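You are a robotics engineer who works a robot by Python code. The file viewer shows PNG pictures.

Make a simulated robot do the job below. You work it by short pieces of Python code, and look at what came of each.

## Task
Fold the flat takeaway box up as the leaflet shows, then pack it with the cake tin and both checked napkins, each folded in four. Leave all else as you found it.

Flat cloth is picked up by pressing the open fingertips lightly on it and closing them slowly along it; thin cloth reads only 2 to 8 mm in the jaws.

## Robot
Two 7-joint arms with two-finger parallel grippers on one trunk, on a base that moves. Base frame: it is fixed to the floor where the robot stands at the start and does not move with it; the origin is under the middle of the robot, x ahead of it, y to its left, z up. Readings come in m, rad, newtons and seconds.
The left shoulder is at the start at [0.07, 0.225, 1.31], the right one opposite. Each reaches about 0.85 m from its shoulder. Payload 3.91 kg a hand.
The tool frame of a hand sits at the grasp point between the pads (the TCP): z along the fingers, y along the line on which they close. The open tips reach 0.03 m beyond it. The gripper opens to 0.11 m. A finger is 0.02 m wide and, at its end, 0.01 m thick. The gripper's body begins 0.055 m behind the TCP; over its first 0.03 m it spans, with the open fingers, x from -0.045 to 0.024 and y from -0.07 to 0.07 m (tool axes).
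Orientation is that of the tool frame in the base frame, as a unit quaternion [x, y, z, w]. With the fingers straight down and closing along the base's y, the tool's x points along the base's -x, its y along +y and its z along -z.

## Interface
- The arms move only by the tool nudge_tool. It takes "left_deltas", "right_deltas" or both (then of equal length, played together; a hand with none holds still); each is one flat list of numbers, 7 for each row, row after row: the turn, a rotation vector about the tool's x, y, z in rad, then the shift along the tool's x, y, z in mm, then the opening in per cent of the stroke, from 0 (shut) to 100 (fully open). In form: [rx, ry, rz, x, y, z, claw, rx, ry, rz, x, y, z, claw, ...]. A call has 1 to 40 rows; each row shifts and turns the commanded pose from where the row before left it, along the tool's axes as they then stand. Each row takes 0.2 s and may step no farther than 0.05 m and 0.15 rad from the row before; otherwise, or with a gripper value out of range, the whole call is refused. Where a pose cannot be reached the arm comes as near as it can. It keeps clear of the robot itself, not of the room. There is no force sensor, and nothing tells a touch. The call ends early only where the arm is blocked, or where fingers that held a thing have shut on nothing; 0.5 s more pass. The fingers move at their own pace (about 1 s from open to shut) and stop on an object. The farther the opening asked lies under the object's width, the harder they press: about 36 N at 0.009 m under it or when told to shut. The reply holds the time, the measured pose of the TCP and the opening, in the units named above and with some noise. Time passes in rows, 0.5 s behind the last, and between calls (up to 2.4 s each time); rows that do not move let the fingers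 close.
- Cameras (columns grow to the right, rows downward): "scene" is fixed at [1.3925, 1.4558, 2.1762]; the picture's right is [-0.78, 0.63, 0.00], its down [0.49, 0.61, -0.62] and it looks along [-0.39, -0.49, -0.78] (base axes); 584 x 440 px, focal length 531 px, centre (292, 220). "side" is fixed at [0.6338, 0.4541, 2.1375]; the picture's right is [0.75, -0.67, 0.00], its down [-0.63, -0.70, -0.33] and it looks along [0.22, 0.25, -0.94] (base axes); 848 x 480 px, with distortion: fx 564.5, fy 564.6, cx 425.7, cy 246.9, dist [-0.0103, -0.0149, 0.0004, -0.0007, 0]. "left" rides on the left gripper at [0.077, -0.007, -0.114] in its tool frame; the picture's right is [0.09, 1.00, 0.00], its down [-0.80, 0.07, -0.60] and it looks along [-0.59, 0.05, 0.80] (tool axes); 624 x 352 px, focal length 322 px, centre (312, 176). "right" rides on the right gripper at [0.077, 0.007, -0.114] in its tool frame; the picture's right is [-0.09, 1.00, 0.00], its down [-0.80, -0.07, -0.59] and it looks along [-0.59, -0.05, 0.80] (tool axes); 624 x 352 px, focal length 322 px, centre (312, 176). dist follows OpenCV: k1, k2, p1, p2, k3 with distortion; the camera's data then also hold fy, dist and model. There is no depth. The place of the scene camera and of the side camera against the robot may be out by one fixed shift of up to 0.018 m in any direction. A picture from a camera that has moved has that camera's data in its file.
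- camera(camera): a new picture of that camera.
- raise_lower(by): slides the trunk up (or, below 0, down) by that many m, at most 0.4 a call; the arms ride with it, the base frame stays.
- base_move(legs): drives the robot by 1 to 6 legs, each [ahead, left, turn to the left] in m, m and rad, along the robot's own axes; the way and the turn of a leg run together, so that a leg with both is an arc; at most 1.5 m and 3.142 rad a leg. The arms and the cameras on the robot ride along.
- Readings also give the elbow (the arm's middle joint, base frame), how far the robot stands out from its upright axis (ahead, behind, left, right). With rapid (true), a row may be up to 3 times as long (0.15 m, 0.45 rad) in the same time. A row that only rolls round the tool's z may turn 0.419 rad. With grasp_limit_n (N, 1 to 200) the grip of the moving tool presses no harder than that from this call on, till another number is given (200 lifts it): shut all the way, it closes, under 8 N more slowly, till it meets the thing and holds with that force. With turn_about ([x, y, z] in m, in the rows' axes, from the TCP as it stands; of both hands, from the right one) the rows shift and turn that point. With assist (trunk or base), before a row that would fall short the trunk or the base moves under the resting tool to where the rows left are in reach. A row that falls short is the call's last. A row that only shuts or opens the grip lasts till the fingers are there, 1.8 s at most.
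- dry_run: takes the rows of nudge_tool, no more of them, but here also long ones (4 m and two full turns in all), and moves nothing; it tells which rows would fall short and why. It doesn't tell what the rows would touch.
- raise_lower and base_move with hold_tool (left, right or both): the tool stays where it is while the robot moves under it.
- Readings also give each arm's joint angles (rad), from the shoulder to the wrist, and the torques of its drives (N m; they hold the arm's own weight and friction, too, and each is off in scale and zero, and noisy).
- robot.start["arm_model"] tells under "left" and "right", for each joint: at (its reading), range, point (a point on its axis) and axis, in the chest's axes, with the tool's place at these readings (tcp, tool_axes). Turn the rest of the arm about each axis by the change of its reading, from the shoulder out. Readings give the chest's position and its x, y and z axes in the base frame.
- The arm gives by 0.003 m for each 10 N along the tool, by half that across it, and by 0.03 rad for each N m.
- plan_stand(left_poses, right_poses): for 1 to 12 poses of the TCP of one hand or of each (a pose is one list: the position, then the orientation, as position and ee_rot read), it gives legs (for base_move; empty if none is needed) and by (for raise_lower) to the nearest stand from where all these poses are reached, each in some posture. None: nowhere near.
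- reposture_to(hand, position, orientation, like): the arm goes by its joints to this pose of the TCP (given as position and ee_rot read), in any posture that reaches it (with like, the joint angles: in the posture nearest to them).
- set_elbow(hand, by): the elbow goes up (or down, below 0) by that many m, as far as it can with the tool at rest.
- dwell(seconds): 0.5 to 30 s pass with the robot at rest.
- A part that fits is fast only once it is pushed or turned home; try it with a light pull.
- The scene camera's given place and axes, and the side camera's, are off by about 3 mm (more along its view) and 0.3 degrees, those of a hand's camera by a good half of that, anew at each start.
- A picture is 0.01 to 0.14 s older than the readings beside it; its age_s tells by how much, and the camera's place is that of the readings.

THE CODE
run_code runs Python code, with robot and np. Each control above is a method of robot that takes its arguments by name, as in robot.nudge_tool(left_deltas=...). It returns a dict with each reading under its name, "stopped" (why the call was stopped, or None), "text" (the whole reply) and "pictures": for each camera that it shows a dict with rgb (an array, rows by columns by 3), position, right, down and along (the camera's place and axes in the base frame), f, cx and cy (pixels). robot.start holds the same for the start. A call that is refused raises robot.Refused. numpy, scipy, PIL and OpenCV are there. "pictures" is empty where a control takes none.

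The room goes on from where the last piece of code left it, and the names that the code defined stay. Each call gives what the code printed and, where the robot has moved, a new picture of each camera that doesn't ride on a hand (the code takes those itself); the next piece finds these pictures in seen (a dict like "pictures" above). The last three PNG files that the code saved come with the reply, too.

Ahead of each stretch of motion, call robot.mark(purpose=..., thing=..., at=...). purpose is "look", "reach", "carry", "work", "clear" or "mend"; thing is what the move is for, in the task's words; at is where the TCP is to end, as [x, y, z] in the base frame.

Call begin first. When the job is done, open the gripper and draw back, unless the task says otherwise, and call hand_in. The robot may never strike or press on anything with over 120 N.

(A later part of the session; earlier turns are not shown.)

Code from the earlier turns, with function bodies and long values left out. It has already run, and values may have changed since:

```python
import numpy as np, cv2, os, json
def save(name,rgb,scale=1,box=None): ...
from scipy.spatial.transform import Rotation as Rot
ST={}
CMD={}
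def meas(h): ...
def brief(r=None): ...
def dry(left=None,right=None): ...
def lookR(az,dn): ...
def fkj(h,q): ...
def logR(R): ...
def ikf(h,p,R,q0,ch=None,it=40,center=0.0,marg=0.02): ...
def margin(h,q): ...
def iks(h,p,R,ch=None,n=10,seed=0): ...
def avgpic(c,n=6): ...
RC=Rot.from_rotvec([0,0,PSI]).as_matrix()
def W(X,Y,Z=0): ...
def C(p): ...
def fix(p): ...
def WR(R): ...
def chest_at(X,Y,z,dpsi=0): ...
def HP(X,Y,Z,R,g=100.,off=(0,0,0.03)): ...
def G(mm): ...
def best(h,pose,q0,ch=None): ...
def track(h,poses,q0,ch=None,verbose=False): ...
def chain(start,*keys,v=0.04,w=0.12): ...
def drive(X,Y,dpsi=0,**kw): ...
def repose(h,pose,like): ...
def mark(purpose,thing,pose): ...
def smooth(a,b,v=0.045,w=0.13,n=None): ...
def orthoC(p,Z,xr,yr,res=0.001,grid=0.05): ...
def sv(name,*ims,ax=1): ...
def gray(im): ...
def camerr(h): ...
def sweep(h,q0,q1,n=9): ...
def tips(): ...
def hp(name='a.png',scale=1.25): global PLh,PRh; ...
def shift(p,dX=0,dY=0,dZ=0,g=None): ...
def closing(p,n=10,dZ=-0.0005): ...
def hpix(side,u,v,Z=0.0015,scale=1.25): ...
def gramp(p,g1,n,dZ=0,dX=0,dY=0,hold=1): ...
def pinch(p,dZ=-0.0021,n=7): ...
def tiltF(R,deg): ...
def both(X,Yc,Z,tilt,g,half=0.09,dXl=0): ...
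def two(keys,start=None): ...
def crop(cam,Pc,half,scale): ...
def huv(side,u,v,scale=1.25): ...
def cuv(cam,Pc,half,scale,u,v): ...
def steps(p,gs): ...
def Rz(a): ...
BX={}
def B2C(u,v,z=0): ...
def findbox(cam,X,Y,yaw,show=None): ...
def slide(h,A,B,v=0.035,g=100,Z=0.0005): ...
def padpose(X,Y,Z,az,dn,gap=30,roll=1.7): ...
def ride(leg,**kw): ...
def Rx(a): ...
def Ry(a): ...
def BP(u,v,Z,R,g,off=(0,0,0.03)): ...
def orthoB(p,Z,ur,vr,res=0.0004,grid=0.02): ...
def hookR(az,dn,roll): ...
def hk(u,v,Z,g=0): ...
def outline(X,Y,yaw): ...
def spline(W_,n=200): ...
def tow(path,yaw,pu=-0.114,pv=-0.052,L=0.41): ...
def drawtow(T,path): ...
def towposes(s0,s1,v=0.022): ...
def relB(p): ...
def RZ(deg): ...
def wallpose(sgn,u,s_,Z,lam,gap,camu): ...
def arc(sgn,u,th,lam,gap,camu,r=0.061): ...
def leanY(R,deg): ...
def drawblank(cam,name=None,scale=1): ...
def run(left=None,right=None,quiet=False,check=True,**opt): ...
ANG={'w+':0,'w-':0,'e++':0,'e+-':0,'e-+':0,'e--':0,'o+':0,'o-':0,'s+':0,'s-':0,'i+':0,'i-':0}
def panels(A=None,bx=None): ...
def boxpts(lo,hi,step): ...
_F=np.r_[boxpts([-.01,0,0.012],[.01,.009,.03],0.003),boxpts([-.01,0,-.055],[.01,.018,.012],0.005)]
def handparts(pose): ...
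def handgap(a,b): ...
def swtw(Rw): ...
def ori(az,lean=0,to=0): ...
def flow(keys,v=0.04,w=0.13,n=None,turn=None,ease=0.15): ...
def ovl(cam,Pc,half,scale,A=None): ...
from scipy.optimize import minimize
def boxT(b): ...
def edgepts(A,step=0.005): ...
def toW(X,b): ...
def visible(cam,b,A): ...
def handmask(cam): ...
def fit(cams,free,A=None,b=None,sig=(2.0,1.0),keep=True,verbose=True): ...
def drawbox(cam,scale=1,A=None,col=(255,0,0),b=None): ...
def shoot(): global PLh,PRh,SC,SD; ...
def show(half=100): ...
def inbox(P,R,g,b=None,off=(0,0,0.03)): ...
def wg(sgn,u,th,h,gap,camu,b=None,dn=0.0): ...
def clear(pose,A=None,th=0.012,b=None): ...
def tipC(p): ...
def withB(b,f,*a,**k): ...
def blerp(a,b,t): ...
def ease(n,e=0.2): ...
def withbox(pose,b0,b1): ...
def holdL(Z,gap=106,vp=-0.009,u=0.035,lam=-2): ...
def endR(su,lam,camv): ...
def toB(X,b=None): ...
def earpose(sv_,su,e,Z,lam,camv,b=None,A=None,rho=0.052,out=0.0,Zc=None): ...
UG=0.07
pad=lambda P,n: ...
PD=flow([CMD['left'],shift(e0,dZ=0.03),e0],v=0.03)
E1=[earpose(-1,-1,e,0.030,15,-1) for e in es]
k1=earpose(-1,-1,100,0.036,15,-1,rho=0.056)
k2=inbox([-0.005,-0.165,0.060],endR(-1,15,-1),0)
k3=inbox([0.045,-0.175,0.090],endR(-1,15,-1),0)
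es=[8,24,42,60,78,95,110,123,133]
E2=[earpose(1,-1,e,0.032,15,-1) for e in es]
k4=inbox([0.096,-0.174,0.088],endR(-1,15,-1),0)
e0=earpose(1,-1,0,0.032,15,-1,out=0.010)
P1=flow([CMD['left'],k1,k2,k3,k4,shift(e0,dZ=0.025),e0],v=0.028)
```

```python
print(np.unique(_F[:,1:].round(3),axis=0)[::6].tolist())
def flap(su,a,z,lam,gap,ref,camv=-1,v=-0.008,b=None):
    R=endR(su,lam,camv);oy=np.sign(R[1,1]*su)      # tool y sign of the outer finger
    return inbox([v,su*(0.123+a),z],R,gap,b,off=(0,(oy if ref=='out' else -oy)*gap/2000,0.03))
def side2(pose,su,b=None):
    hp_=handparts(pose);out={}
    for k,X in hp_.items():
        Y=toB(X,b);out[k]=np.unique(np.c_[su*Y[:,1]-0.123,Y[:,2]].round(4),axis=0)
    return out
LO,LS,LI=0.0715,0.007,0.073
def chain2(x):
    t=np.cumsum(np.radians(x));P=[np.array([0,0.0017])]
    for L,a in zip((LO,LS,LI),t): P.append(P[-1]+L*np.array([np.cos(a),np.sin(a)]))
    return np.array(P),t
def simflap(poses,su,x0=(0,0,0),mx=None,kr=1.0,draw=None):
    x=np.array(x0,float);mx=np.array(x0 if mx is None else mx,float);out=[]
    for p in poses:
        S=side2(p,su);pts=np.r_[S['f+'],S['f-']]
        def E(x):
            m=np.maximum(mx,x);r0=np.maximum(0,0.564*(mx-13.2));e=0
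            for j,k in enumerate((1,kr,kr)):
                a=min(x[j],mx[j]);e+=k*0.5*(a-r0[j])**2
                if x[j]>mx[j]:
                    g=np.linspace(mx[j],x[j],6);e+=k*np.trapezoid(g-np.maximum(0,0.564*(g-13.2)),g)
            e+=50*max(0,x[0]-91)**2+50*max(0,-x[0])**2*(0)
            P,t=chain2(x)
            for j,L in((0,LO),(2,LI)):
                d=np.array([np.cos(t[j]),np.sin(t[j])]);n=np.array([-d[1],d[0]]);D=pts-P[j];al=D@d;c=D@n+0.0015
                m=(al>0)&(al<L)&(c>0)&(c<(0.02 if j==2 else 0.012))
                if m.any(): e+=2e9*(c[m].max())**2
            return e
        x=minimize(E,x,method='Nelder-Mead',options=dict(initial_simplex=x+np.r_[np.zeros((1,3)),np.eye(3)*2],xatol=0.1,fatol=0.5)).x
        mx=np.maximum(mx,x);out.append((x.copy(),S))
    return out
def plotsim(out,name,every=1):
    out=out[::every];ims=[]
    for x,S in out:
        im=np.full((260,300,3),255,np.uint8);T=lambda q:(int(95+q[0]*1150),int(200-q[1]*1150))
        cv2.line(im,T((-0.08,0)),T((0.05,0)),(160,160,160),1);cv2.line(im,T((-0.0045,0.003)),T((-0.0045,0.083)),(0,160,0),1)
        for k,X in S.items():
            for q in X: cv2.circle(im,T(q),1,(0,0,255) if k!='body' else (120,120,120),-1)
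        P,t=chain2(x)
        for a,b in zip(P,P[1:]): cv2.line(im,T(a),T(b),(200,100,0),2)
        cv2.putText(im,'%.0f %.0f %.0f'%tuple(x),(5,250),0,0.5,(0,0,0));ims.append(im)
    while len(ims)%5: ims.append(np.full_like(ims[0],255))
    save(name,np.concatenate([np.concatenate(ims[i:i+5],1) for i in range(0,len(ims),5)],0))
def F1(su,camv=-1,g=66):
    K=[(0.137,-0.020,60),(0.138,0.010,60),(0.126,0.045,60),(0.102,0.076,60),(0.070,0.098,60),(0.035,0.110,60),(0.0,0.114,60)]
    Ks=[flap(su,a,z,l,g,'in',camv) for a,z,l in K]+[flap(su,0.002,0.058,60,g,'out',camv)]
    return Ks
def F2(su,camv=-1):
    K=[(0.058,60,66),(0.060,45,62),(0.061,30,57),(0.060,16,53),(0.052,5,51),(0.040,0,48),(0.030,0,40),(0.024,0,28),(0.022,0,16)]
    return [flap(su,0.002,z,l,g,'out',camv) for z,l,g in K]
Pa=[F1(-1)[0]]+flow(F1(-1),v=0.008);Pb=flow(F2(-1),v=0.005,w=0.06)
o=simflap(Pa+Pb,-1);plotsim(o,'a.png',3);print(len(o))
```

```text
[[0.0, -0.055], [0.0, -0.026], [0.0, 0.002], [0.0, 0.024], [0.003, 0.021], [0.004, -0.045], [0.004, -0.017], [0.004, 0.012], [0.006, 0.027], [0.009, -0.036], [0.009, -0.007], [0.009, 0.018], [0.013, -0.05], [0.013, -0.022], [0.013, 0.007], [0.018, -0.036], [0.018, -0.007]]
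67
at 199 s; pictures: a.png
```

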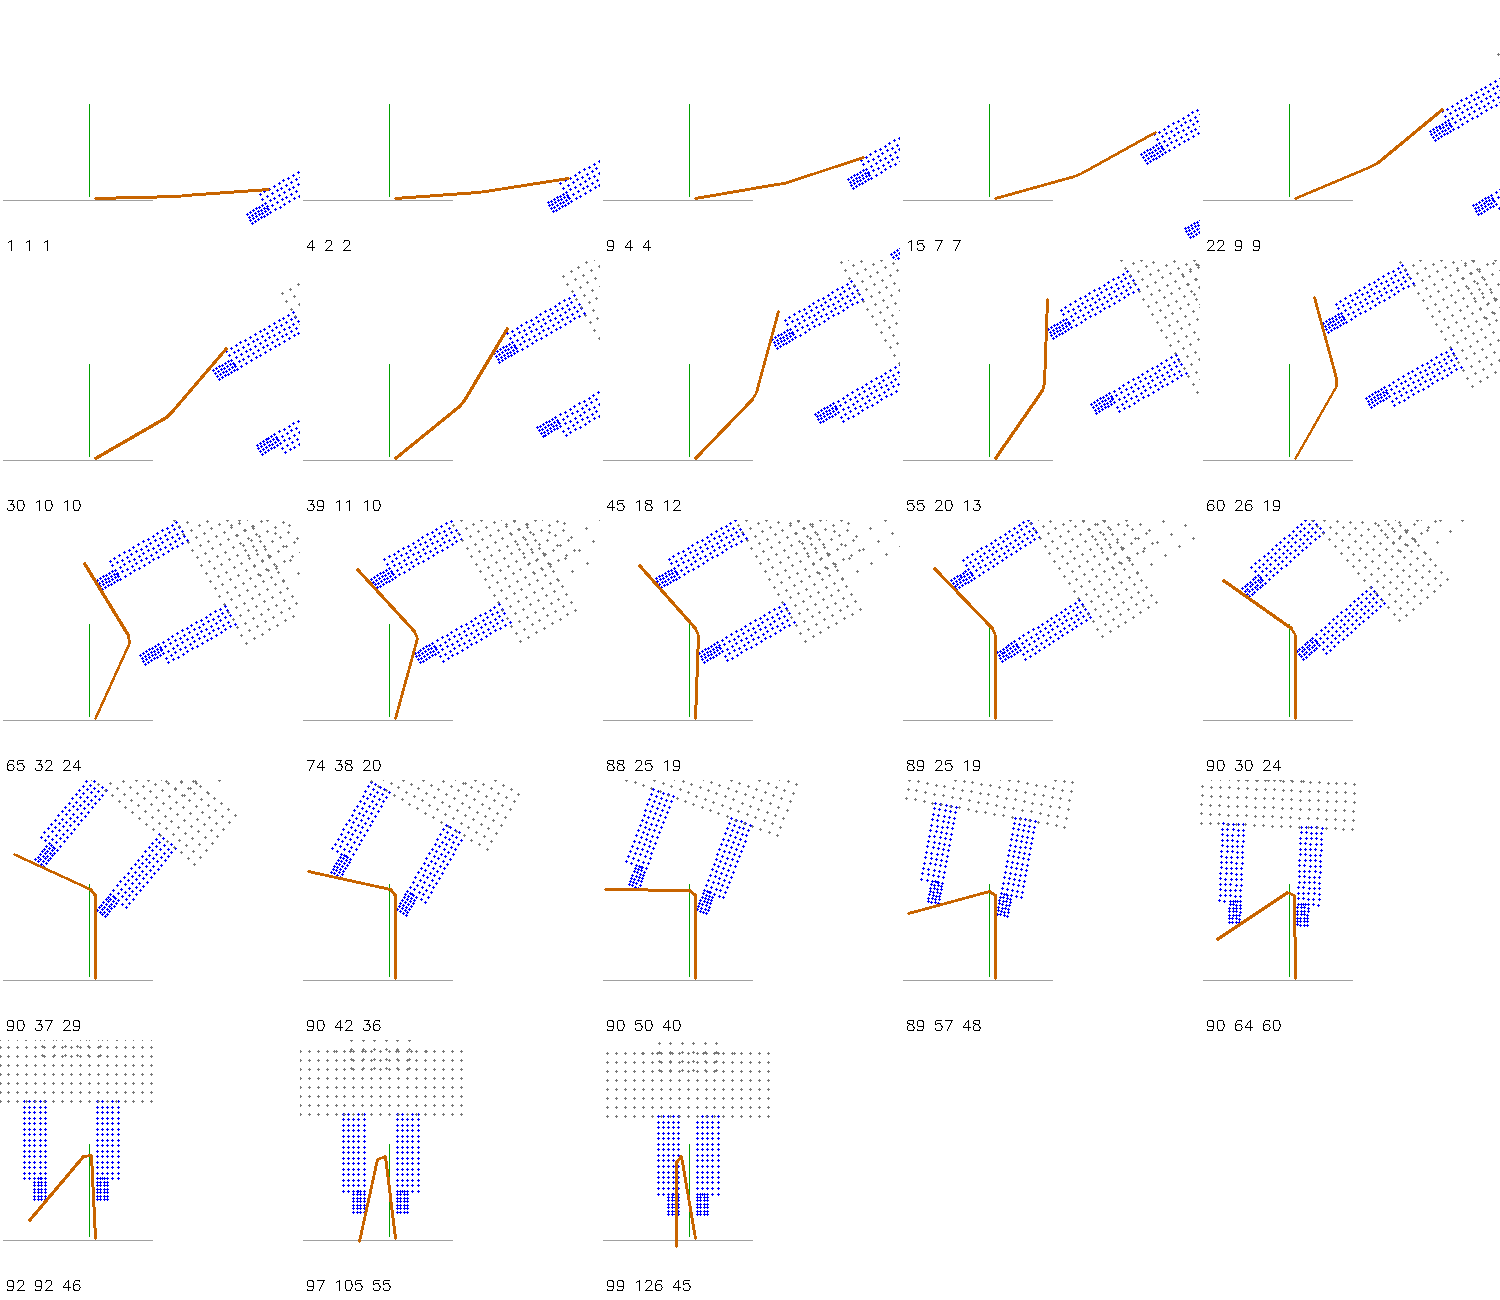

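```python
ANG['e+-']=69
k1=earpose(1,-1,98,0.034,15,-1);k2=inbox([0.034,-0.172,0.040],endR(-1,21,-1),6)
k3=flap(-1,0.150,0.045,46,50,'in');k4=flap(-1,0.172,0.0,57,66,'in');k5=flap(-1,0.160,-0.030,60,66,'in');k6=flap(-1,0.134,-0.033,60,66,'in')
P1=flow([CMD['left'],k1,k2,k3,k4,k5,k6],v=0.03)
def rollwall(pose,sv_,dth,b=None):
    "turn a pose about long crease sv_ by dth deg (toward more fold)"
    Rb,t=boxT(dict(BX,**(b or {})));c=Rb@np.array([sv_*0.078,0,0.0017])+t;ax=Rb@np.array([0,-sv_*1.,0])
    D=Rot.from_rotvec(ax*np.radians(dth)).as_matrix();return (W(*(D@(C(pose[0])-c)+c)),RC@D@RC.T@pose[1],pose[2])
R88=CMD['right']
PRo=[R88]*5+[rollwall(R88,1,-11*t) for t in ease(5)]
print(tipC(PRo[-1]),tipC(wg(1,UG,77,0.038,0,1)))
for p in P1: print(tipC(p),round(p[2]*1.1),toB(C(p[0]+p[1][:,2]*0.03)).round(3),clear(p))
def F1(su,camv=-1,g=66):
    K=[(0.134,-0.033,60),(0.135,0.005,60),(0.124,0.043,60),(0.101,0.074,60),(0.070,0.096,60),(0.035,0.108,60),(0.0,0.113,60)]
    return [flap(su,a,z,l,g,'in',camv) for a,z,l in K]+[flap(su,0.003,0.057,60,g,'out',camv)]
Pa=flow(F1(-1),v=0.022)
for p in Pa: print(tipC(p),clear(p,{'o-':90}))
print(dry(P1+Pa,PRo))
print(track('left',P1+Pa+flow(F2(-1),v=0.01),ST['left_joint angles']))
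```

```text
[ 40. 386.  39.] [ 40. 386.  39.]
[  5. 566.  32.] 0 [ 0.028 -0.104  0.032] f-:e+- 1
[ -4. 586.  34.] 0 [ 0.026 -0.126  0.034] f+:e+- -1 f-:e+- -1
[-21. 606.  38.] 2 [ 0.031 -0.152  0.038] f+:e+- -1 f-:e+- 10
[-35. 627.  40.] 7 [ 0.033 -0.176  0.04 ] 
[-41. 653.  39.] 14 [ 0.026 -0.202  0.039] 
[-46. 683.  37.] 23 [ 0.015 -0.23   0.037] 
[-49. 712.  34.] 34 [ 0.004 -0.257  0.034] 
[-52. 736.  30.] 44 [-0.005 -0.28   0.03 ] 
[-57. 751.  24.] 53 [-0.008 -0.295  0.024] 
[-63. 762.  -1.] 62 [-0.008 -0.307 -0.001] 
[-66. 766. -29.] 66 [-0.008 -0.313 -0.029] 
[-61. 758. -56.] 66 [-0.008 -0.303 -0.056] 
[-53. 742. -61.] 66 [-0.008 -0.285 -0.061] f+:i- 8
[-47. 732. -62.] 66 [-0.008 -0.274 -0.062] f+:i- 2
[-47. 732. -54.] 
[-47. 733. -39.] 
[-47. 733. -20.] 
[-45. 729.  -1.] 
[-41. 722.  17.] 
[-36. 713.  33.] 
[-30. 702.  47.] 
[-22. 688.  59.] 
[-14. 674.  69.] 
[ -5. 658.  76.] 
[  4. 642.  80.] 
[ 13. 626.  83.] f+:i- 6
[ 23. 609.  85.] f+:i- -1 f-:e+- 8 f-:e-- 5
[ 30. 595.  85.] f+:i- -1 f-:e+- 8 f-:e-- 3 f-:o- 9
[ 34. 589.  86.] f+:i- -1 f-:e+- 8 f-:e-- 4 f-:o- 2
every row is in reach
('margin 0.14 at 37 [1.37, 0.55, -1.59, 1.61, -1.32, -0.17, -0.03] err 0.0000 elbow>0.32', array([ 1.53172139,  0.42953349, -1.91771596,  1.53533867, -1.20445128,
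       -0.02264133,  0.05126884]))
at 199 s; pictures: scene, side
```

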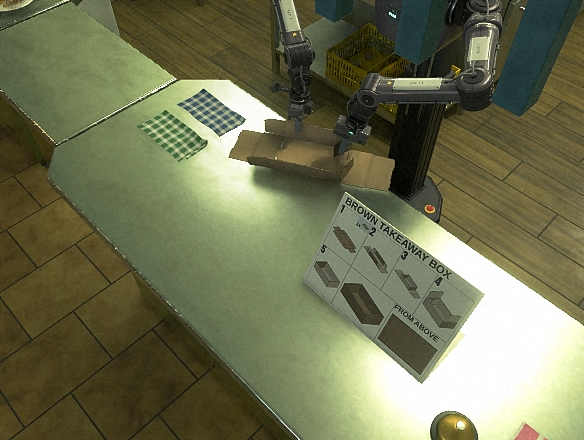

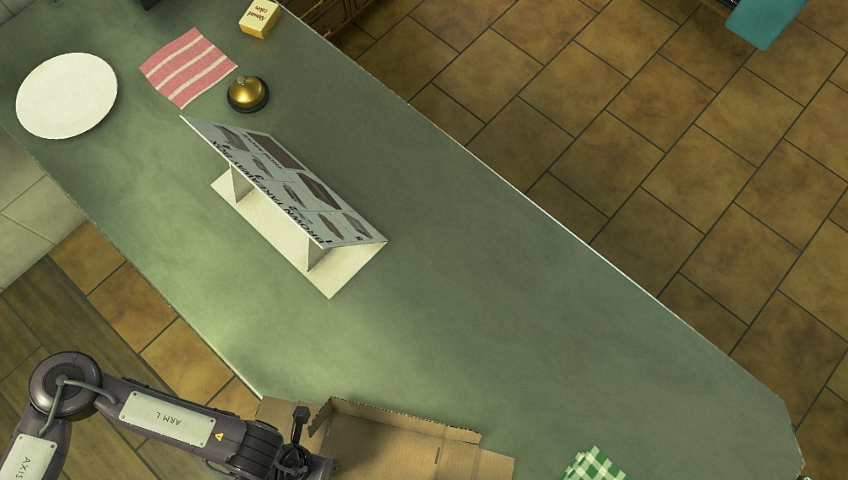

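```python
mark('reach','end flap of the box',P1[-1])
r=run(P1,PRo);ANG['w+']=76.5
shoot();fit([SC,SD,PLh,PRh],['X','Y','yaw','w-','w+','e--','e+-'],sig=(2,0.8));show()
```

```text
left [0.3719 0.7469 0.8339] err [0.1 1.3 0.5] ang 0.002 gap 0.0663 q [0.944, 1.222, -2.115, 1.599, 0.363, 0.485, -0.642] tq [6.06, 4.82, 4.29, 1.66, 1.64, 0.51, 0.04]
right [0.4994 0.3837 0.9485] err [-0.6 -0.7  0.5] ang 0.005 gap 0.002 q [1.503, 0.658, -1.848, 1.782, -1.072, -0.246, 0.557] tq [17.41, -1.72, 9.57, 0.33, 0.25, -0.35, -0.11]
t 202.8 base [0.0017, 0.4525, 0.095] chest z 1.3165 out [0.54, 0.26, 0.57, 0.46]
{'X': 81.5, 'Y': 488.0, 'yaw': -150.3, 'w-': 70.7, 'w+': 74.4, 'e--': 68.1, 'e+-': 64.2}
at 203 s; pictures: scene, side, b.png, c.png, a.png
```

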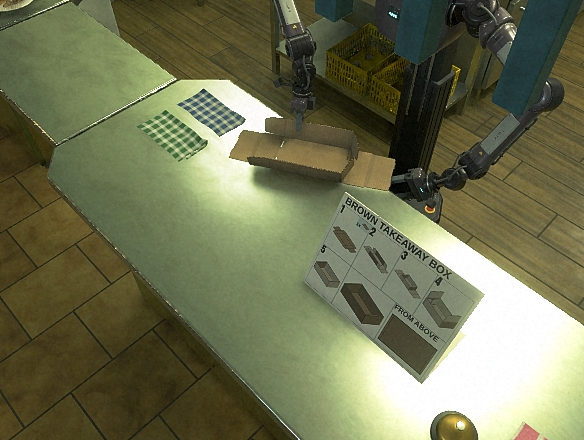

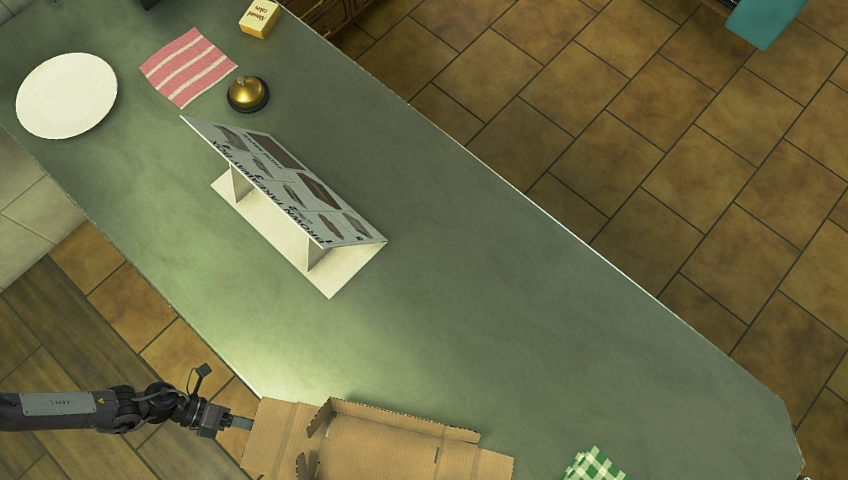

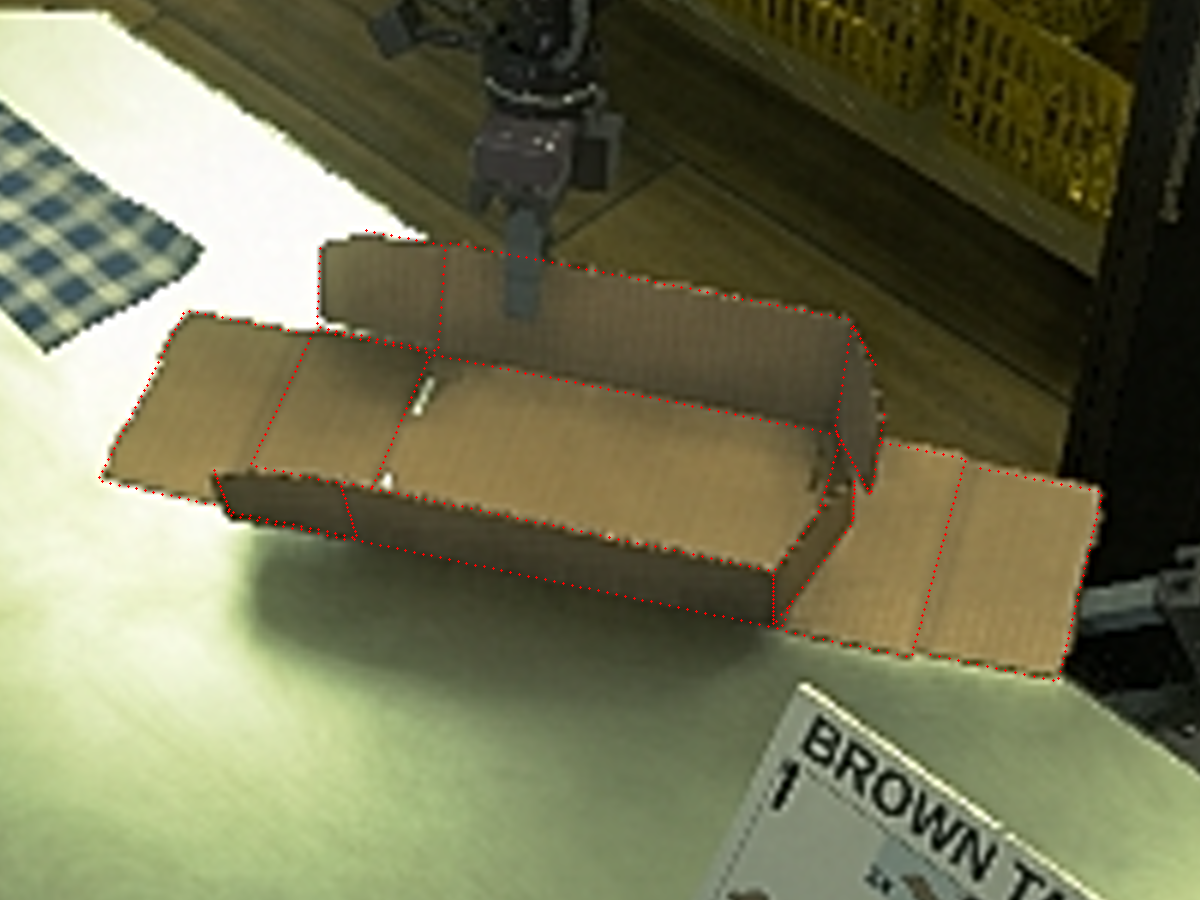

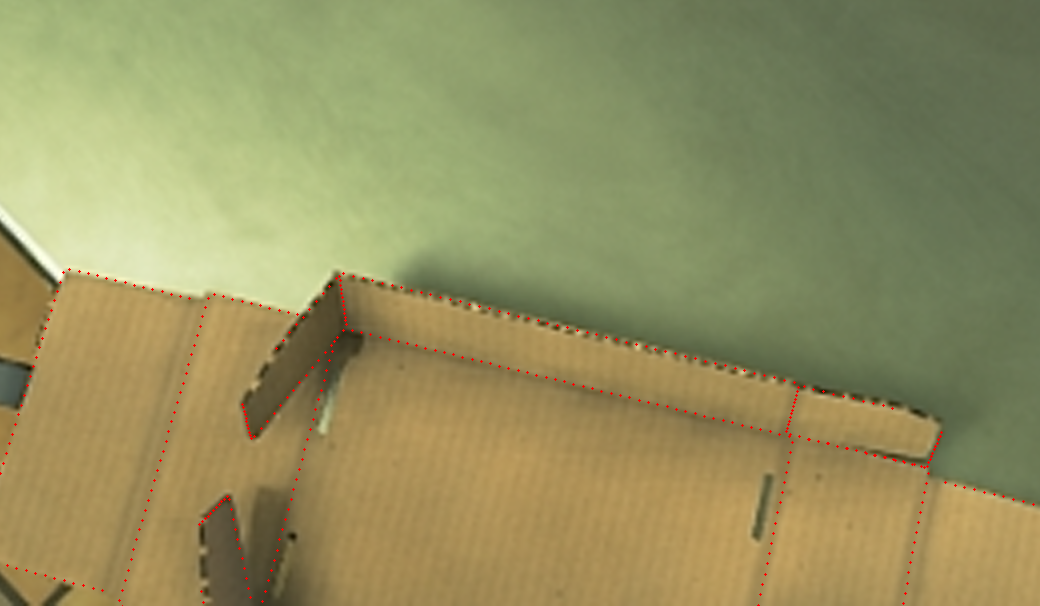

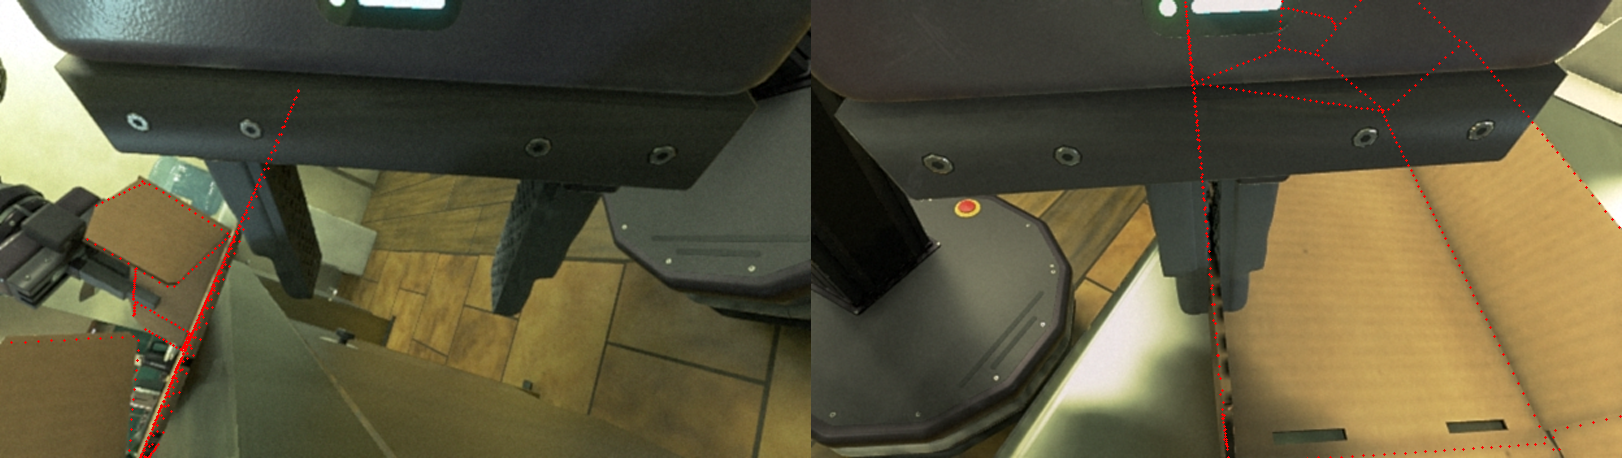

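```python
Pa=flow([CMD['left']]+F1(-1)[1:],v=0.022)
mark('work','fold up the end wall of the box',Pa[-1])
r=run(Pa[:9])
shoot();fit([SC,SD,PLh,PRh],['tu','Z','o-','s-','i-'],A={'o-':45,'s-':18,'i-':14},sig=(4,2,0.8));show()
```

```text
left [0.4105 0.6893 0.9642] err [0.8 0.7 0.6] ang 0.005 gap 0.0663 q [1.196, 1.422, -1.967, 2.007, -0.019, 0.284, -0.62] tq [5.46, 2.11, 5.57, 2.49, 1.97, 0.59, 0.0]
right [0.4996 0.3832 0.9485] err [-0.4 -1.2  0.5] ang 0.008 gap 0.002 q [1.504, 0.658, -1.848, 1.782, -1.073, -0.248, 0.562] tq [17.59, -1.69, 9.21, 1.26, 0.48, -0.11, -0.28]
t 205.0 base [0.0017, 0.4525, 0.095] chest z 1.3165 out [0.54, 0.26, 0.59, 0.46]
{'tu': 0.0, 'Z': -1.0, 'o-': 32.5, 's-': 26.5, 'i-': 24.5}
at 205 s; pictures: scene, side, b.png, c.png, a.png
```

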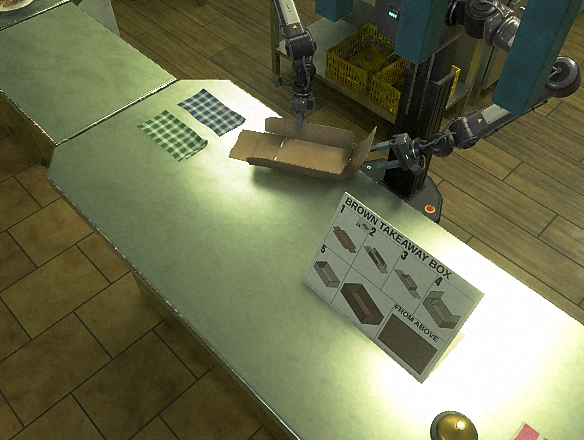

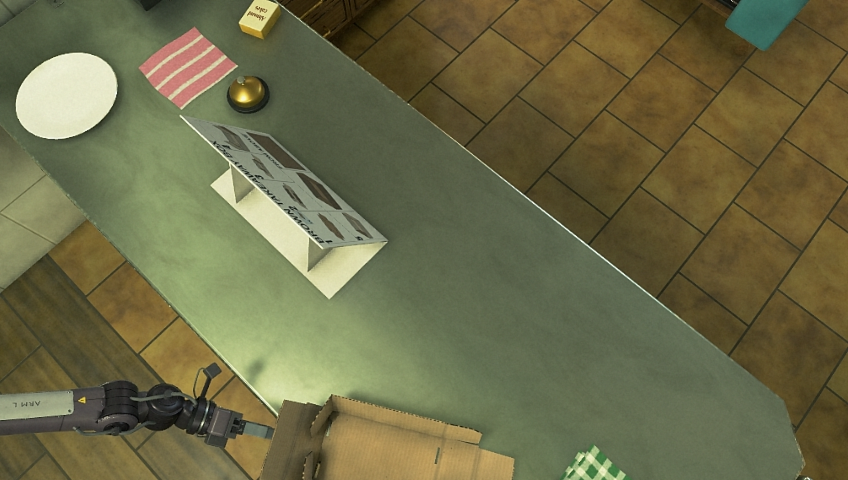

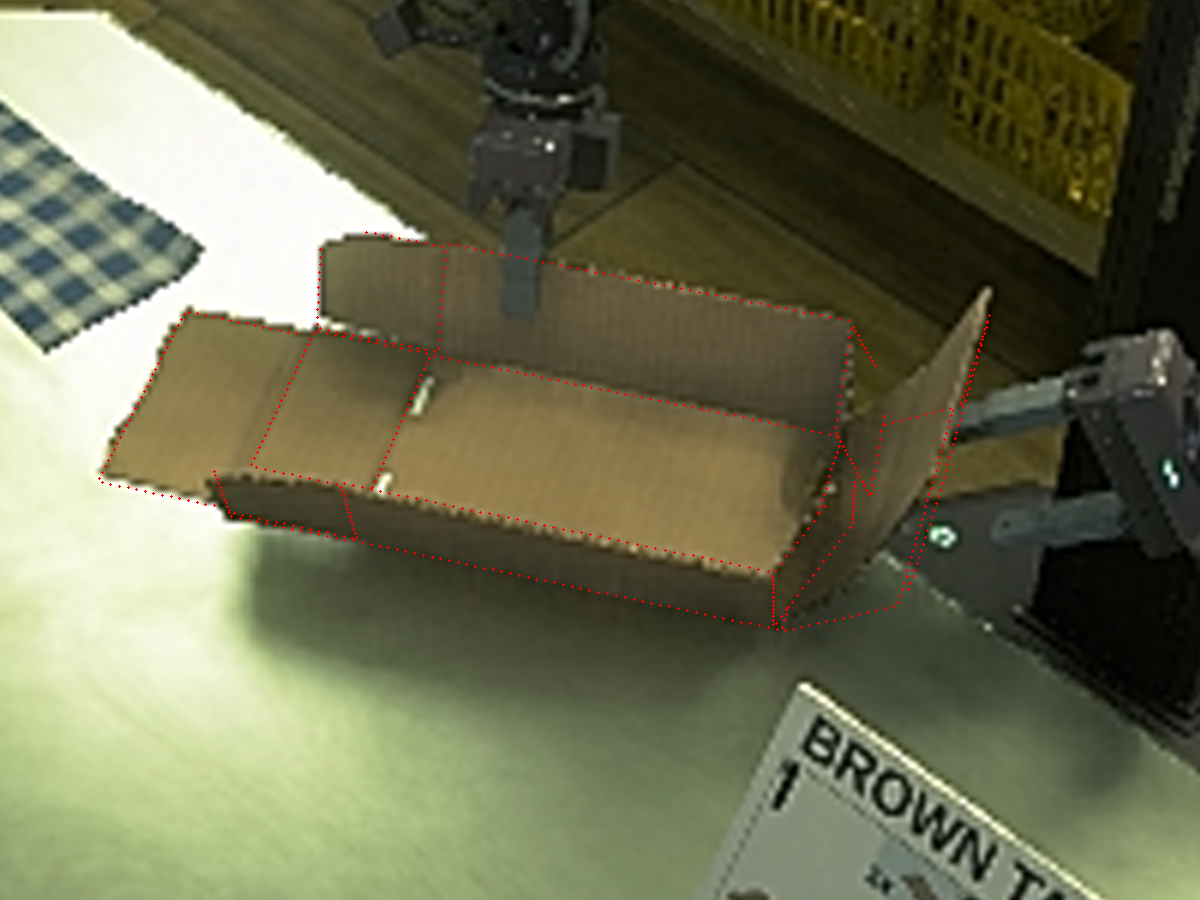

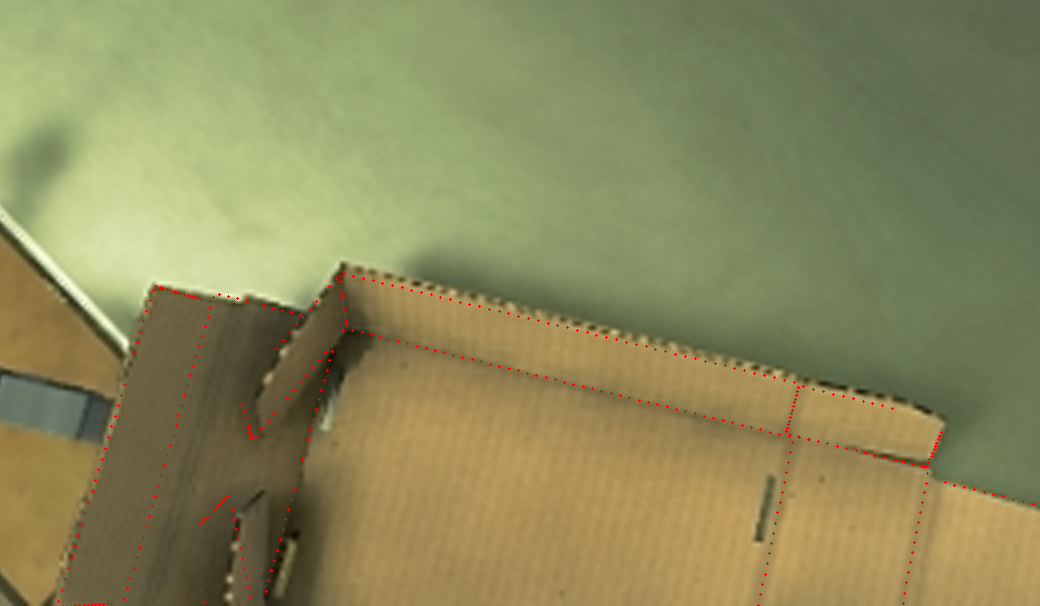

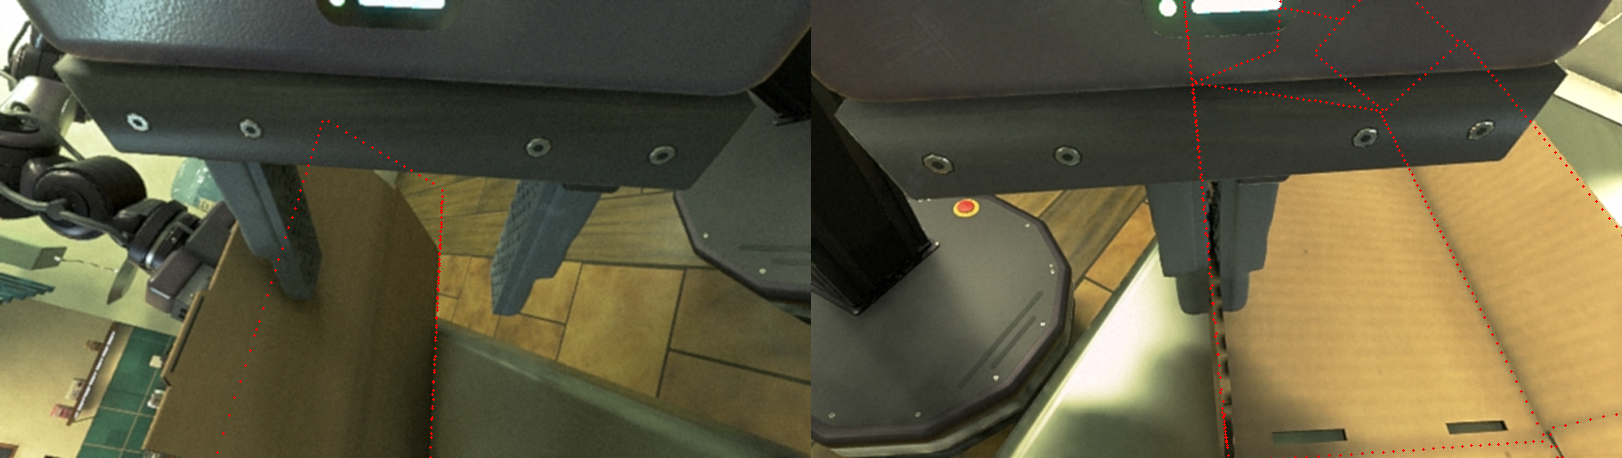

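```python
BX.update(Z=0,tu=0)
fit([SC,SD,PLh],['o-','i-','w-','e--','e+-'],A={'o-':55,'s-':8,'i-':8,'w-':66,'e--':72,'e+-':80},sig=(2,0.8))
r=run(Pa[9:])
shoot();fit([SC,SD,PLh],['o-','s-','i-','w-'],A={'o-':87,'s-':24,'i-':20,'e--':90,'e+-':90},sig=(2,0.8));show();tips()
```

```text
{'o-': 62.6, 'i-': -10.0, 'w-': 67.7, 'e--': 73.4, 'e+-': 80.6}
left [0.4658 0.6104 0.9811] err [-0.   1.5  0.5] ang 0.005 gap 0.066 q [1.274, 1.166, -1.95, 1.974, -0.03, 0.091, -0.468] tq [8.39, -0.81, 7.22, 2.71, 2.73, 0.67, 0.1]
right [0.5001 0.3825 0.9487] err [ 0.1 -1.9  0.7] ang 0.018 gap 0.002 q [1.503, 0.663, -1.847, 1.784, -1.072, -0.246, 0.564] tq [17.07, -3.12, 9.6, 1.77, 0.65, 0.29, -0.54]
t 206.7 base [0.0017, 0.4525, 0.095] chest z 1.3164 out [0.54, 0.26, 0.57, 0.47]
{'o-': 88.2, 's-': 24.5, 'i-': 20.8, 'w-': 66.7}
left tipC [ 34.2 588.5  86.1] cmd [ 34.2 587.   85.6] rot err [-0.001  0.002 -0.005] gap 0.066
right tipC [ 40.1 384.4  39.5] cmd [ 40.  386.2  38.8] rot err [ 0.007 -0.001 -0.016] gap 0.002
at 207 s; pictures: scene, side, b.png, c.png, a.png
```

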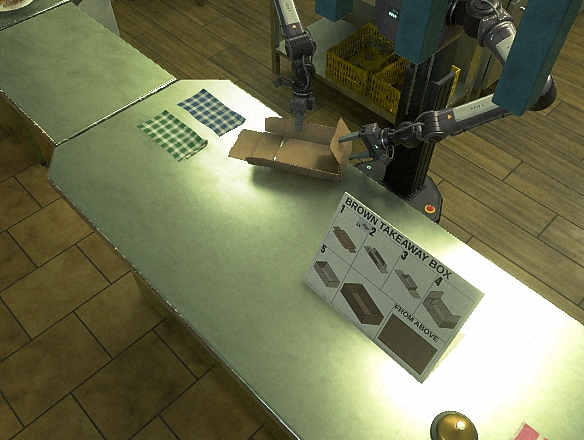

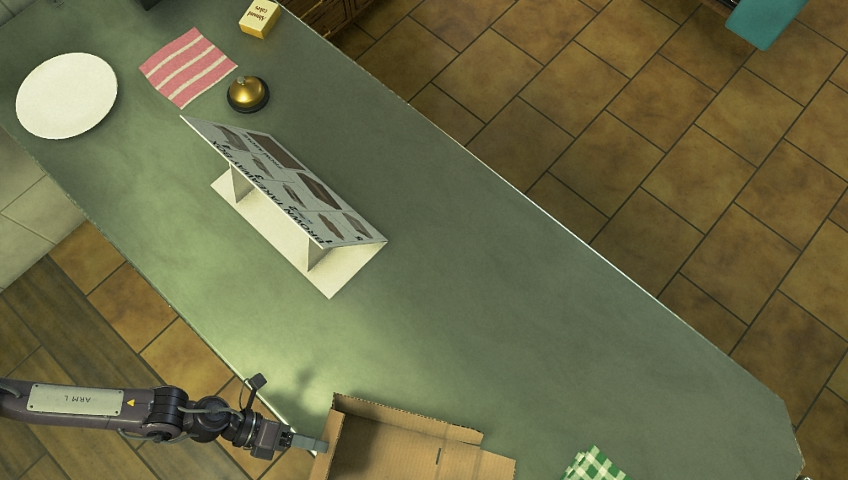

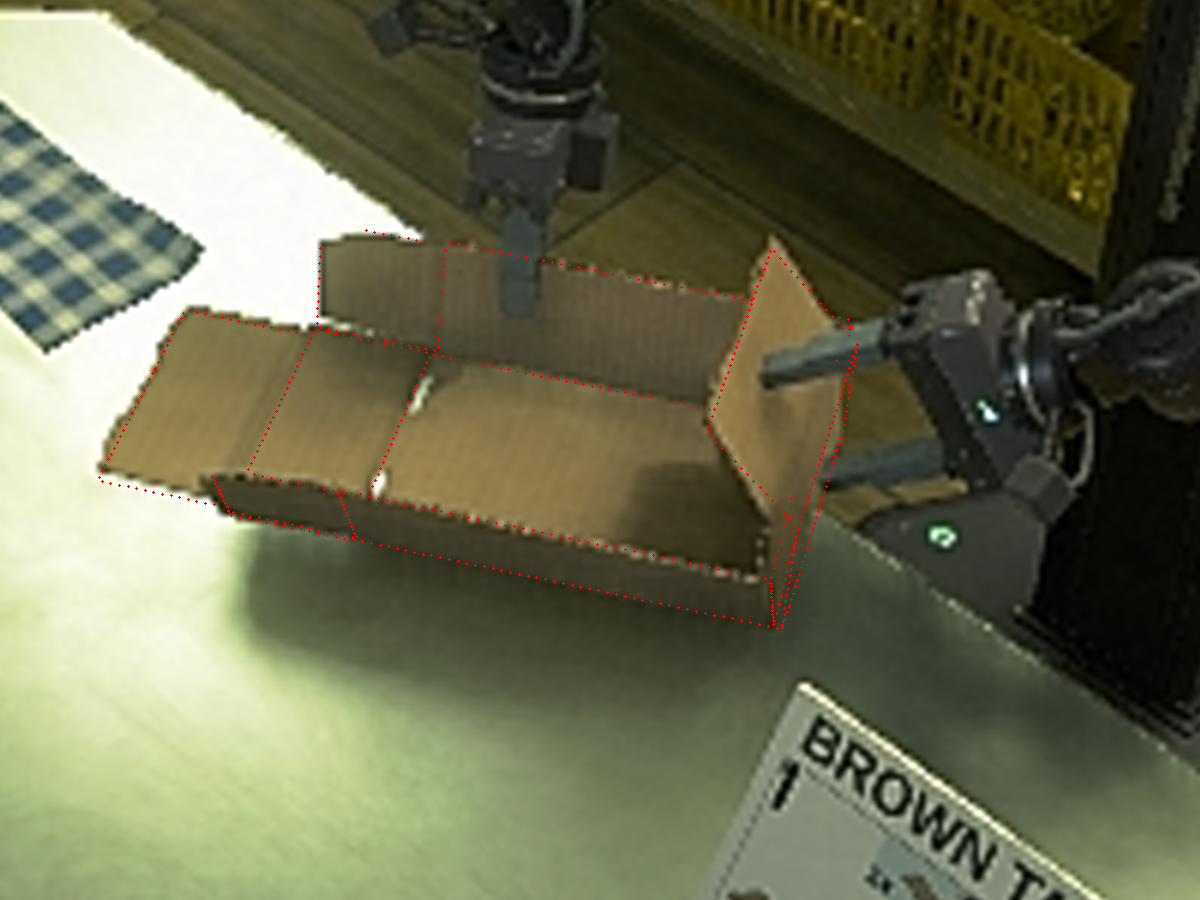

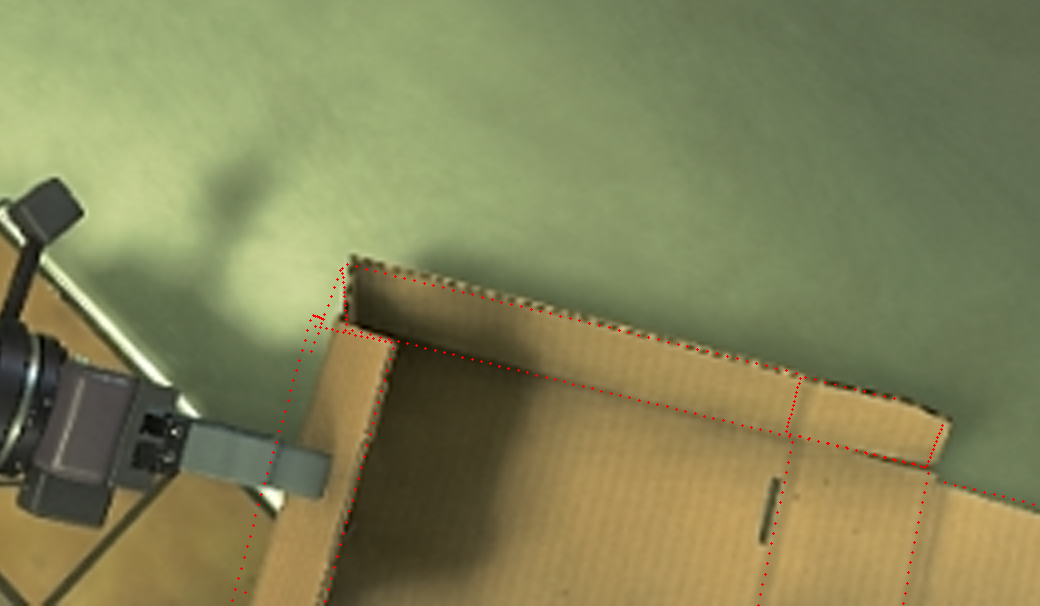

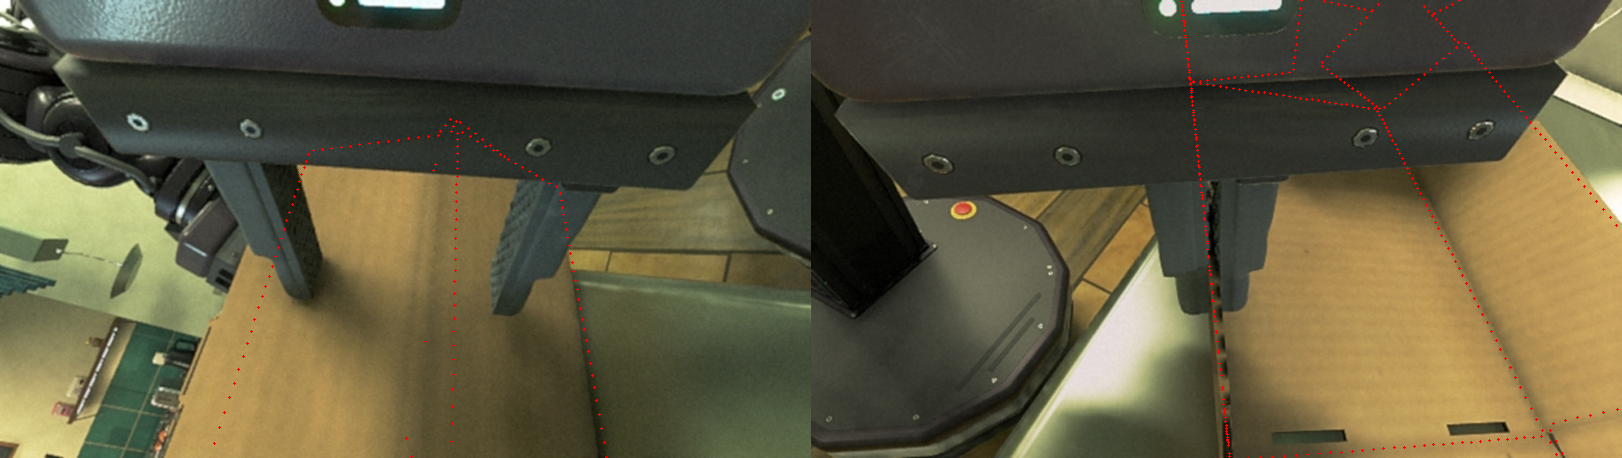

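```python
for o0,s0 in((93,15),(97,12)):
    A_,b_=fit([SC,SD,PLh,PRh],['X','Y','yaw','Z','tv','tu','o-','s-','i-','w-'],A={'o-':o0,'s-':s0,'i-':s0},b={'yaw':np.radians(-151)},sig=(2,1.2,0.8),keep=False)
ANG.update(A_);BX.update(b_)
print(clear((*meas('left'),G(66))))
save('a.png',drawbox(PLh,2)[::-1,::-1])
save('b.png',np.concatenate([crop(SC,(0.04,0.6,0.05),45,8),crop(SD,(0.06,0.62,0.05),45,8)],1))
save('c.png',ovl(SC,(BX['X'],BX['Y'],0.03),100,6))
```

```text
{'X': 83.6, 'Y': 485.7, 'yaw': -151.3, 'Z': 1.7, 'tv': 0.2, 'tu': -0.9, 'o-': 96.1, 's-': 9.6, 'i-': 14.0, 'w-': 66.2}
{'X': 83.2, 'Y': 488.2, 'yaw': -151.0, 'Z': 2.1, 'tv': 0.8, 'tu': -0.7, 'o-': 97.9, 's-': 11.8, 'i-': 10.1, 'w-': 67.5}
f+:i- 1 f-:e-- 9 f-:o- 11
at 207 s; pictures: a.png, b.png, c.png
```

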